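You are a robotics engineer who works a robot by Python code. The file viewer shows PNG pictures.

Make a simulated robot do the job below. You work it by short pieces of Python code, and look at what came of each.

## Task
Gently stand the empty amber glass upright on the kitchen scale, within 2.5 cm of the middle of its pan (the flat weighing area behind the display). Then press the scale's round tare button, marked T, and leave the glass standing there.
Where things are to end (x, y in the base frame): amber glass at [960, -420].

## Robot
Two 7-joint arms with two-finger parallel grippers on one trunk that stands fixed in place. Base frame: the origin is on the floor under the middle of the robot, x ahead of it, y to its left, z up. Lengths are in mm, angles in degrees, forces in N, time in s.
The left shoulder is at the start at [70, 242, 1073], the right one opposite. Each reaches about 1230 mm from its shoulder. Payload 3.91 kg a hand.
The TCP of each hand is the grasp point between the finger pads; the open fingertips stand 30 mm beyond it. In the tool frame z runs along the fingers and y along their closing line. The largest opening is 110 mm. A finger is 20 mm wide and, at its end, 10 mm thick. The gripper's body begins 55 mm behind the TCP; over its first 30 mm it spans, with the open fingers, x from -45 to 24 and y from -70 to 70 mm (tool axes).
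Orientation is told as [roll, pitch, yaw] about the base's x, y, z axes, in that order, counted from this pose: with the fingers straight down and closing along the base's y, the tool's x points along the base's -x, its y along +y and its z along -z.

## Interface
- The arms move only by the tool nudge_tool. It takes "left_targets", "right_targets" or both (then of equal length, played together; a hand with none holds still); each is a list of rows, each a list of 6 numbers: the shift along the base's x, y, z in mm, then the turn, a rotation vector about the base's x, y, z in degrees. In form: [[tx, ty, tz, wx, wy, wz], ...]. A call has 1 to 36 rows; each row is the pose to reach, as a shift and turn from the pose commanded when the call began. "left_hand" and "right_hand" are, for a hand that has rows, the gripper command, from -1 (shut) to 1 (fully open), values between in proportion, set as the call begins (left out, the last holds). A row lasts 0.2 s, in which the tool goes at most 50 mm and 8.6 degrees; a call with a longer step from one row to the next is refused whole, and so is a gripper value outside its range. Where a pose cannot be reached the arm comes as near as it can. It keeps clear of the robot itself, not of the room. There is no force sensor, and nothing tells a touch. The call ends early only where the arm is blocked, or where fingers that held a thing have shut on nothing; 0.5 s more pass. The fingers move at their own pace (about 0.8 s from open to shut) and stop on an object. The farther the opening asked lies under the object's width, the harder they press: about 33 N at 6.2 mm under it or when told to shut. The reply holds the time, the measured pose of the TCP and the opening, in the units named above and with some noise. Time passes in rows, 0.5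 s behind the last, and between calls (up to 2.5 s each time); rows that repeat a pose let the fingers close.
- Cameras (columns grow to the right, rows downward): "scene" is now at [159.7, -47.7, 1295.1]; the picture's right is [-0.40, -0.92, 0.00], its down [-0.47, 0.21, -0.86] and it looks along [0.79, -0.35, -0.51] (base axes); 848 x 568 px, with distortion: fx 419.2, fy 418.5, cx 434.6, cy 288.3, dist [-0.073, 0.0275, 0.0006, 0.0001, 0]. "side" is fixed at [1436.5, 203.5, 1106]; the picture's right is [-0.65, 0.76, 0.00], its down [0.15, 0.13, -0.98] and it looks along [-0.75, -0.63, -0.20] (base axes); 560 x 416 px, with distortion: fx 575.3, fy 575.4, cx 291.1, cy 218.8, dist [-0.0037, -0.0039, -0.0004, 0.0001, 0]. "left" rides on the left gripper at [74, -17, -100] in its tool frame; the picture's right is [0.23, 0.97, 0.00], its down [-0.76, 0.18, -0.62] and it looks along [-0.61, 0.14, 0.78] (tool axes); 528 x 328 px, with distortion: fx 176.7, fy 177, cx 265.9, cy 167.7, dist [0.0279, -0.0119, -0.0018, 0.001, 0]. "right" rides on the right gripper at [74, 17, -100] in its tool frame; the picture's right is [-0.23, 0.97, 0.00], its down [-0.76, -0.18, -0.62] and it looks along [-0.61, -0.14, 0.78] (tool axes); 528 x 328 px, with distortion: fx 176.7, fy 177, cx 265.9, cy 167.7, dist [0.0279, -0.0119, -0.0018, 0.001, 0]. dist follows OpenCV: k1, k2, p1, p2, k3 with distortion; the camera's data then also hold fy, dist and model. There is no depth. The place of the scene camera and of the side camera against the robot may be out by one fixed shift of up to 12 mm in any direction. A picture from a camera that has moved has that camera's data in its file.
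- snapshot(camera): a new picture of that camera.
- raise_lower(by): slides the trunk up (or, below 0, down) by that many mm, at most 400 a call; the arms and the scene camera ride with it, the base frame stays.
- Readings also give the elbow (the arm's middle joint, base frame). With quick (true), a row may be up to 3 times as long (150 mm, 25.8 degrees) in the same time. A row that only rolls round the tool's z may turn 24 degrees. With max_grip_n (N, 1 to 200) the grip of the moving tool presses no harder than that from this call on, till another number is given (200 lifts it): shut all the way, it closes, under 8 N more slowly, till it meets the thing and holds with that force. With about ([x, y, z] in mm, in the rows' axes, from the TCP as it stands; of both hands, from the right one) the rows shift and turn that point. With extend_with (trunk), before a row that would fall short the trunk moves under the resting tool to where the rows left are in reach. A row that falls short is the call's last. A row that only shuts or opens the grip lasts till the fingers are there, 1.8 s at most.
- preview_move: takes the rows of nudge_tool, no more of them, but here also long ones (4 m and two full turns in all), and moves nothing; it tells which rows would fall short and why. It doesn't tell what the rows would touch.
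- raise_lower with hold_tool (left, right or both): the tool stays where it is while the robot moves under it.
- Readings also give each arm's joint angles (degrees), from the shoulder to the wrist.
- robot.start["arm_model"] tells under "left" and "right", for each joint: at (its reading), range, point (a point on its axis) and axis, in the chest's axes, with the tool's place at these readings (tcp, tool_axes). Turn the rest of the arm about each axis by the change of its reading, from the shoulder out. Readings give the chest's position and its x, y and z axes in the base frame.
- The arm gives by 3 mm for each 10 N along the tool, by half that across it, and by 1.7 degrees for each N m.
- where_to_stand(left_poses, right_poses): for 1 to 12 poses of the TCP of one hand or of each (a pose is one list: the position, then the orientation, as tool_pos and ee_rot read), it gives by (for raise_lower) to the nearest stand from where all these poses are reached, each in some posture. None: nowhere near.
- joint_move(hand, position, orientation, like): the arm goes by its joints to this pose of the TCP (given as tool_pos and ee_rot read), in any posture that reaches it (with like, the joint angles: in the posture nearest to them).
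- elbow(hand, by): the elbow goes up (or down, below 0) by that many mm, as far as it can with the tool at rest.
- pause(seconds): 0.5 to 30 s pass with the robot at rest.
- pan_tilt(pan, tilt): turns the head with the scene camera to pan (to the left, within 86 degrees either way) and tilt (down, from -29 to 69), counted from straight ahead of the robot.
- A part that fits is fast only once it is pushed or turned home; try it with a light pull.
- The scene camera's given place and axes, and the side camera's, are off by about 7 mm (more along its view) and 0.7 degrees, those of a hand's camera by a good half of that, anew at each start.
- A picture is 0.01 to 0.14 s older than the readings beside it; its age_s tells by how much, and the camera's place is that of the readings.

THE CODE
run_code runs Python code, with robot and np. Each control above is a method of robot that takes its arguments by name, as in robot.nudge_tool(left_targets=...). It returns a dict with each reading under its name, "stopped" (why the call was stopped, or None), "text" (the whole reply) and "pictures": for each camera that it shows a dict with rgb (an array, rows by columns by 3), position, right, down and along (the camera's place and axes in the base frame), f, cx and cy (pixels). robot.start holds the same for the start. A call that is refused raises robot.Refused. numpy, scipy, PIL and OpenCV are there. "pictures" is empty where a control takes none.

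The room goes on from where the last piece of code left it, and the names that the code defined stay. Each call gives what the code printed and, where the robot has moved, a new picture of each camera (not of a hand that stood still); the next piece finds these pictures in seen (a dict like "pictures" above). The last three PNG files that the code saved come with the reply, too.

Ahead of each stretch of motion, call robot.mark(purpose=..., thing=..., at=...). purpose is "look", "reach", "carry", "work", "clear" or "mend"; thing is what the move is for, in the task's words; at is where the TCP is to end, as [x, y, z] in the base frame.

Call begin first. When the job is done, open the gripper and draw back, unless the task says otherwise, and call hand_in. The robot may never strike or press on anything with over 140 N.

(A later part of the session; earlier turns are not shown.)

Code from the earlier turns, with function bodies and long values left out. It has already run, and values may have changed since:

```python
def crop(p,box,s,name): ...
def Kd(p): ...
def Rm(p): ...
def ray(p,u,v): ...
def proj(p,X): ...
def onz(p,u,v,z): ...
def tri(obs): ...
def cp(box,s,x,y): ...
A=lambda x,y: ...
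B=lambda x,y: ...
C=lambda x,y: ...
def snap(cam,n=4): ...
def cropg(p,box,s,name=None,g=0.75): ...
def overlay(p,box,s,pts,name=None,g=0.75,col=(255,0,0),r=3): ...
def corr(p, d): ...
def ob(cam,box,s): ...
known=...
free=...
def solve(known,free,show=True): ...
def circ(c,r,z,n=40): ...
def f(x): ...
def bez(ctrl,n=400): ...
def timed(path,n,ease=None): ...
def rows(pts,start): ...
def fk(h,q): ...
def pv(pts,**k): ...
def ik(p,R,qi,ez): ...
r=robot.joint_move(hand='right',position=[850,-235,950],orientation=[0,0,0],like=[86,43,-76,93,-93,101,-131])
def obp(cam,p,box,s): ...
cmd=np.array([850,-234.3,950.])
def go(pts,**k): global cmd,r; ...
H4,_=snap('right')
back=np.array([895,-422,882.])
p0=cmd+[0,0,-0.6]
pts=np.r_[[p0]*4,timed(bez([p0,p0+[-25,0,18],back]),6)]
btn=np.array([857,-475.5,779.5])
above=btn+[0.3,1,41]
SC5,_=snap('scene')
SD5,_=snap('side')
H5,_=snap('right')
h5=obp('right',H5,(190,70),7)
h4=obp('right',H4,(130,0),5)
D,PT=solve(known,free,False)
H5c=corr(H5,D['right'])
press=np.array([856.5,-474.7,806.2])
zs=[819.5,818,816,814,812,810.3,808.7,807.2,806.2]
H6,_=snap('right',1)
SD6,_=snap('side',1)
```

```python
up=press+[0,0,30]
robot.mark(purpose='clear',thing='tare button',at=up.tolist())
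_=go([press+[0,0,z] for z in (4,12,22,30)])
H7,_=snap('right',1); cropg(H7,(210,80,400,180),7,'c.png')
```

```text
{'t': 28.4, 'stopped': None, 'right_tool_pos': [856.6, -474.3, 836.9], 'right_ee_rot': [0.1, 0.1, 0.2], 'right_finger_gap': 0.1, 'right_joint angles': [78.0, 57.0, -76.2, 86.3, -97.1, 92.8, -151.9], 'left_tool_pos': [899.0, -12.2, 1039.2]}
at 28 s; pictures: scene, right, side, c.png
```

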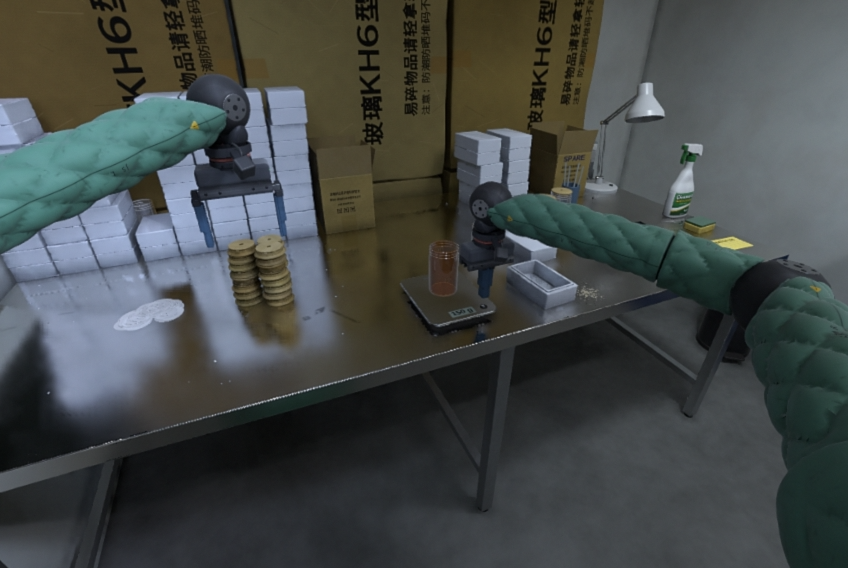

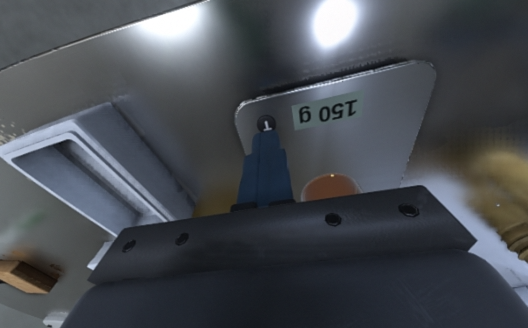

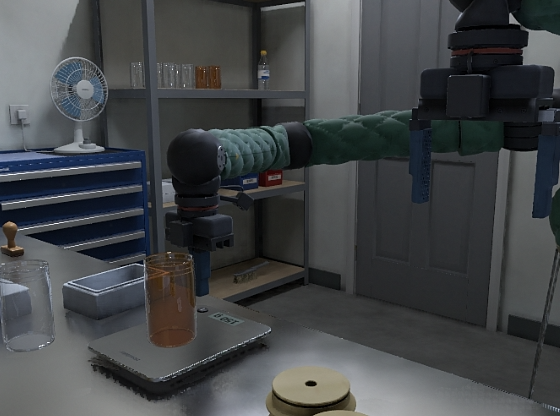

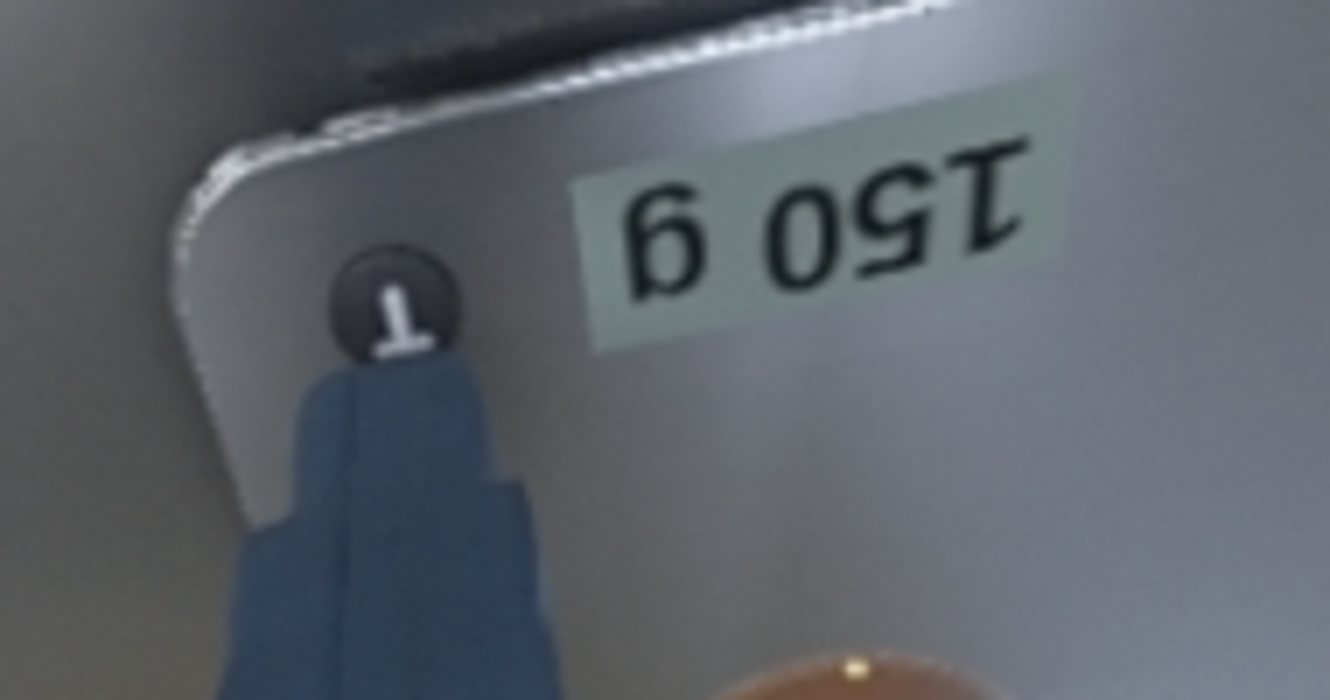

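```python
print(robot.pause(seconds=1.0)['t'])
H7,_=snap('right',1); cropg(H7,(210,80,400,180),7,'c.png')
```

```text
29.4
at 29 s; pictures: scene, side, c.png
```

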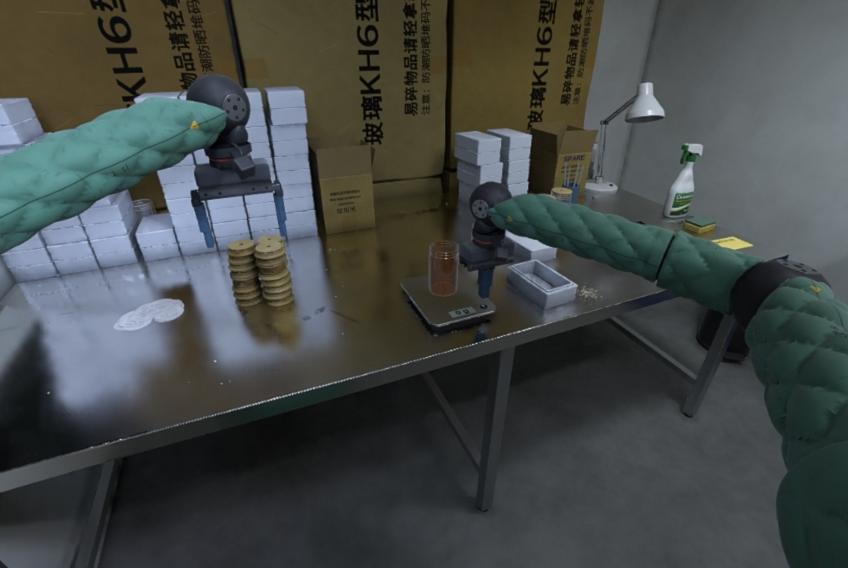

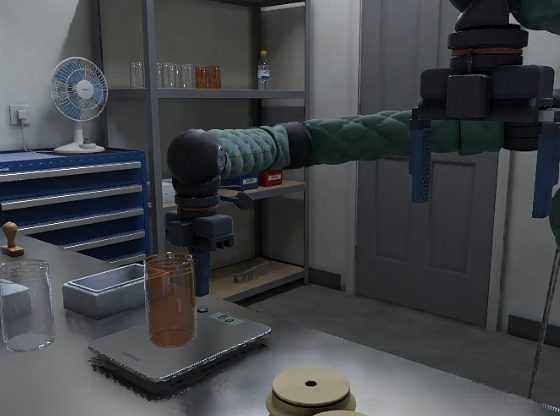

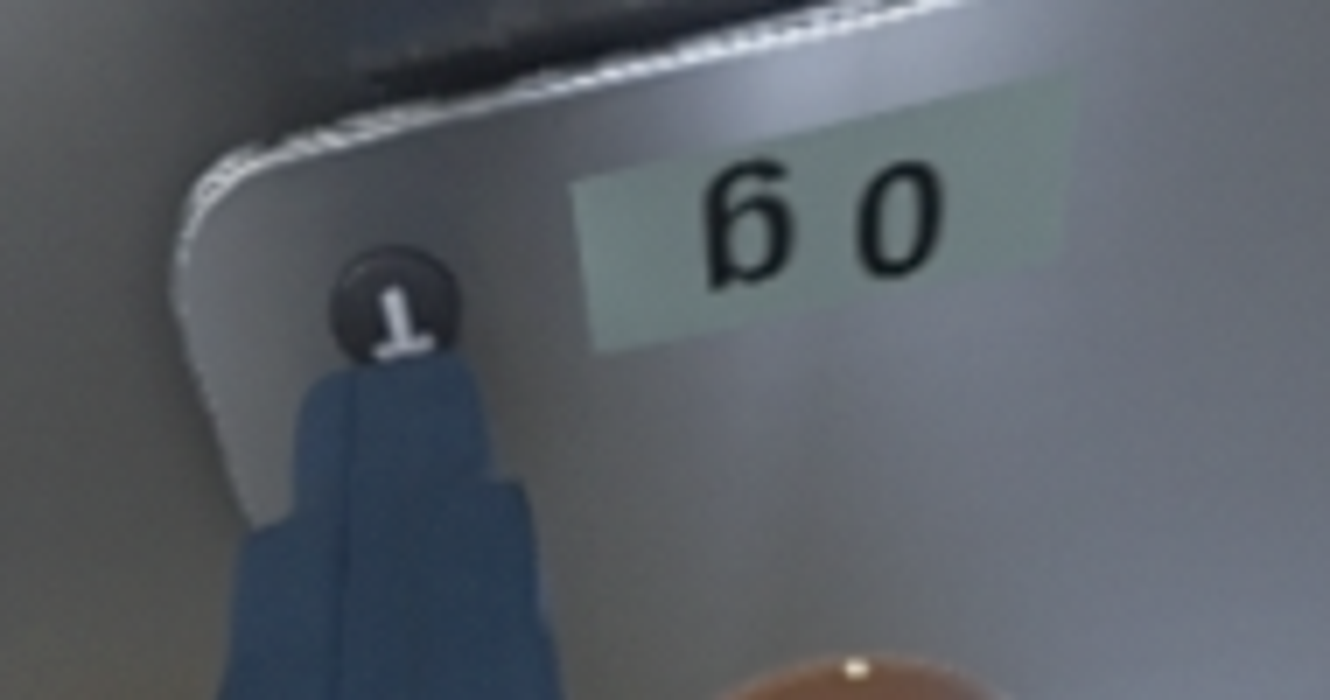

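```python
end=np.array([750,-480,970.])
robot.mark(purpose='clear',thing='kitchen scale',at=end.tolist())
_=go(timed(bez([cmd,cmd+[-25,0,70],end]),9),right_hand=1)
SC,_=snap('scene',2);SD,_=snap('side',2)
tg=np.r_[circ([960,-420],34.5,778),circ([960,-420],34,897)]
overlay(corr(SC,D['scene']),(390,220,520,340),8,tg,'a.png',r=2); overlay(corr(SD,D['side']),(80,230,290,400),6,tg,'b.png',r=2)
```

```text
{'t': 31.6, 'stopped': None, 'right_tool_pos': [749.5, -481.0, 970.0], 'right_ee_rot': [0.1, 0.0, -0.3], 'right_finger_gap': 110.0, 'right_joint angles': [84.2, 66.6, -72.1, 101.8, -90.2, 102.4, -145.0], 'left_tool_pos': [899.0, -12.4, 1039.1]}
at 32 s; pictures: scene, right, side, a.png, b.png
```

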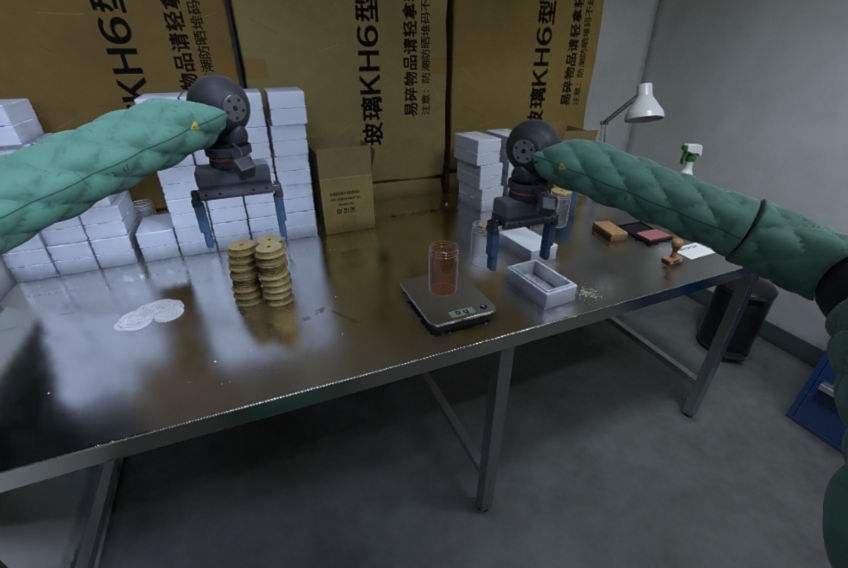

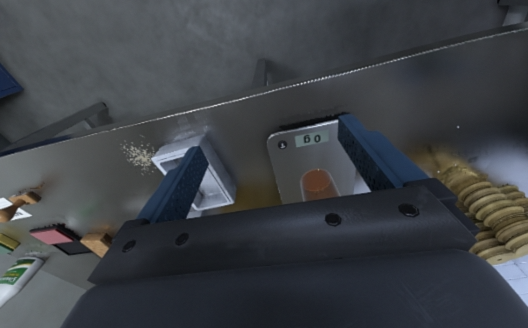

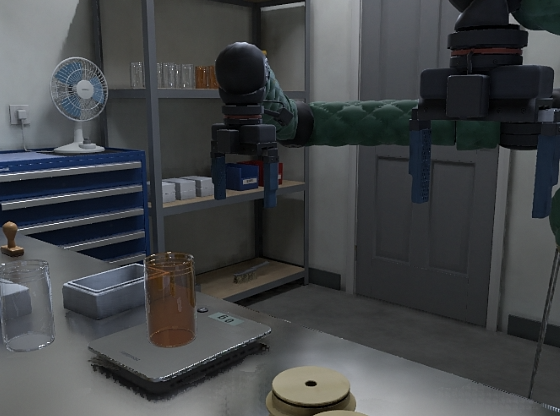

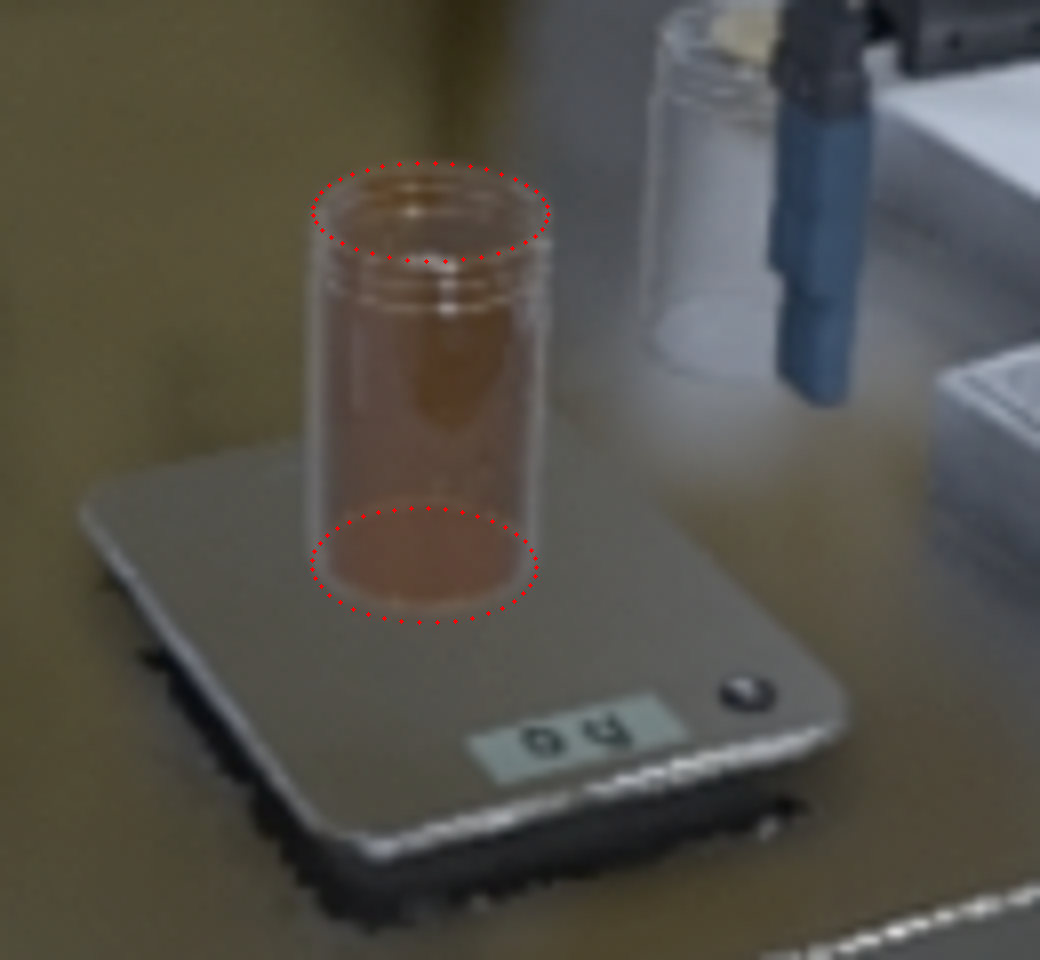

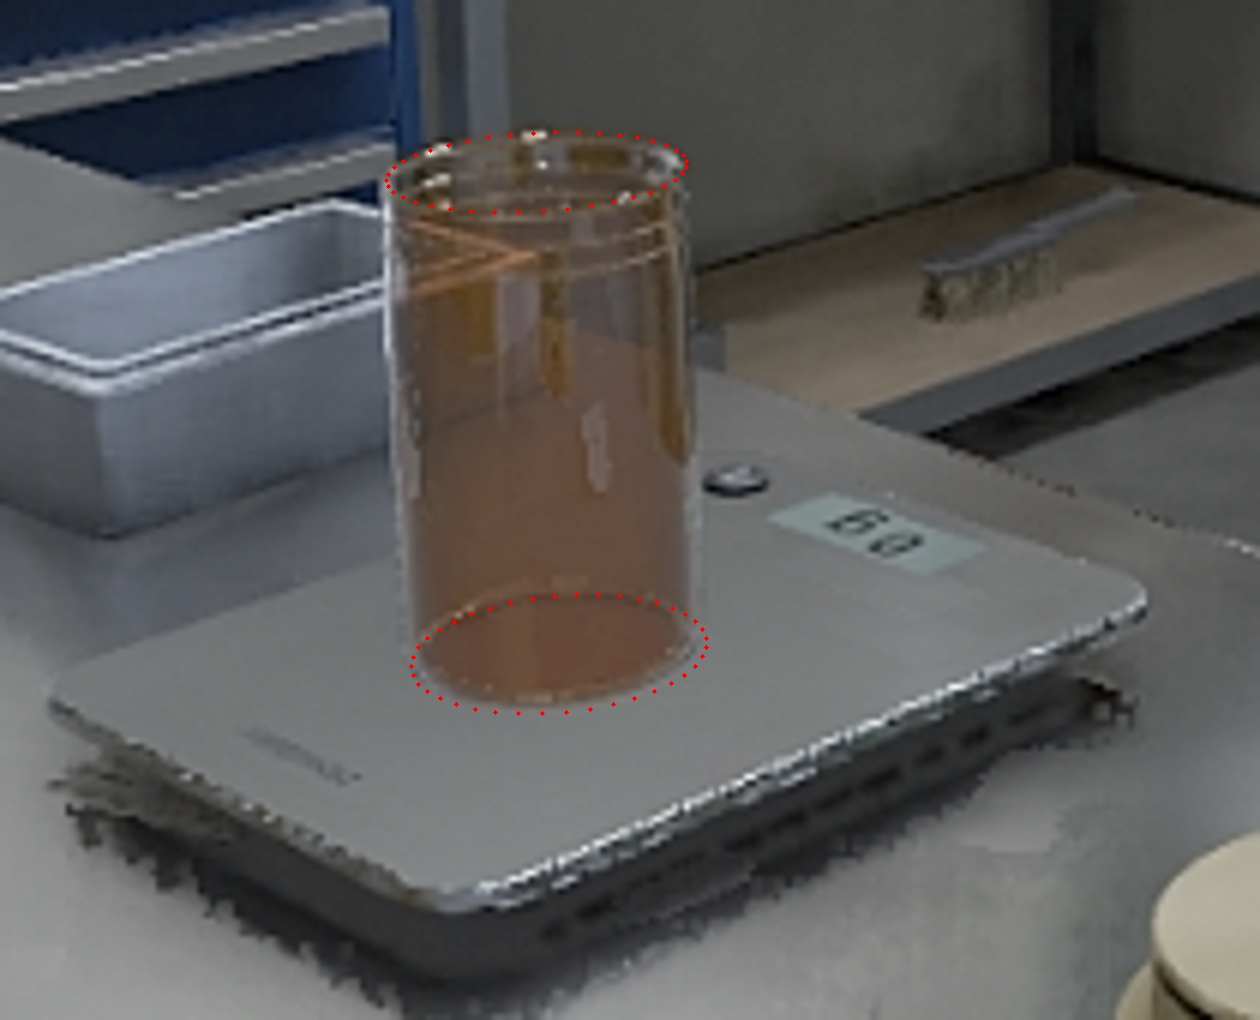

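Request:
hand_in()

```text
Handed in.
```

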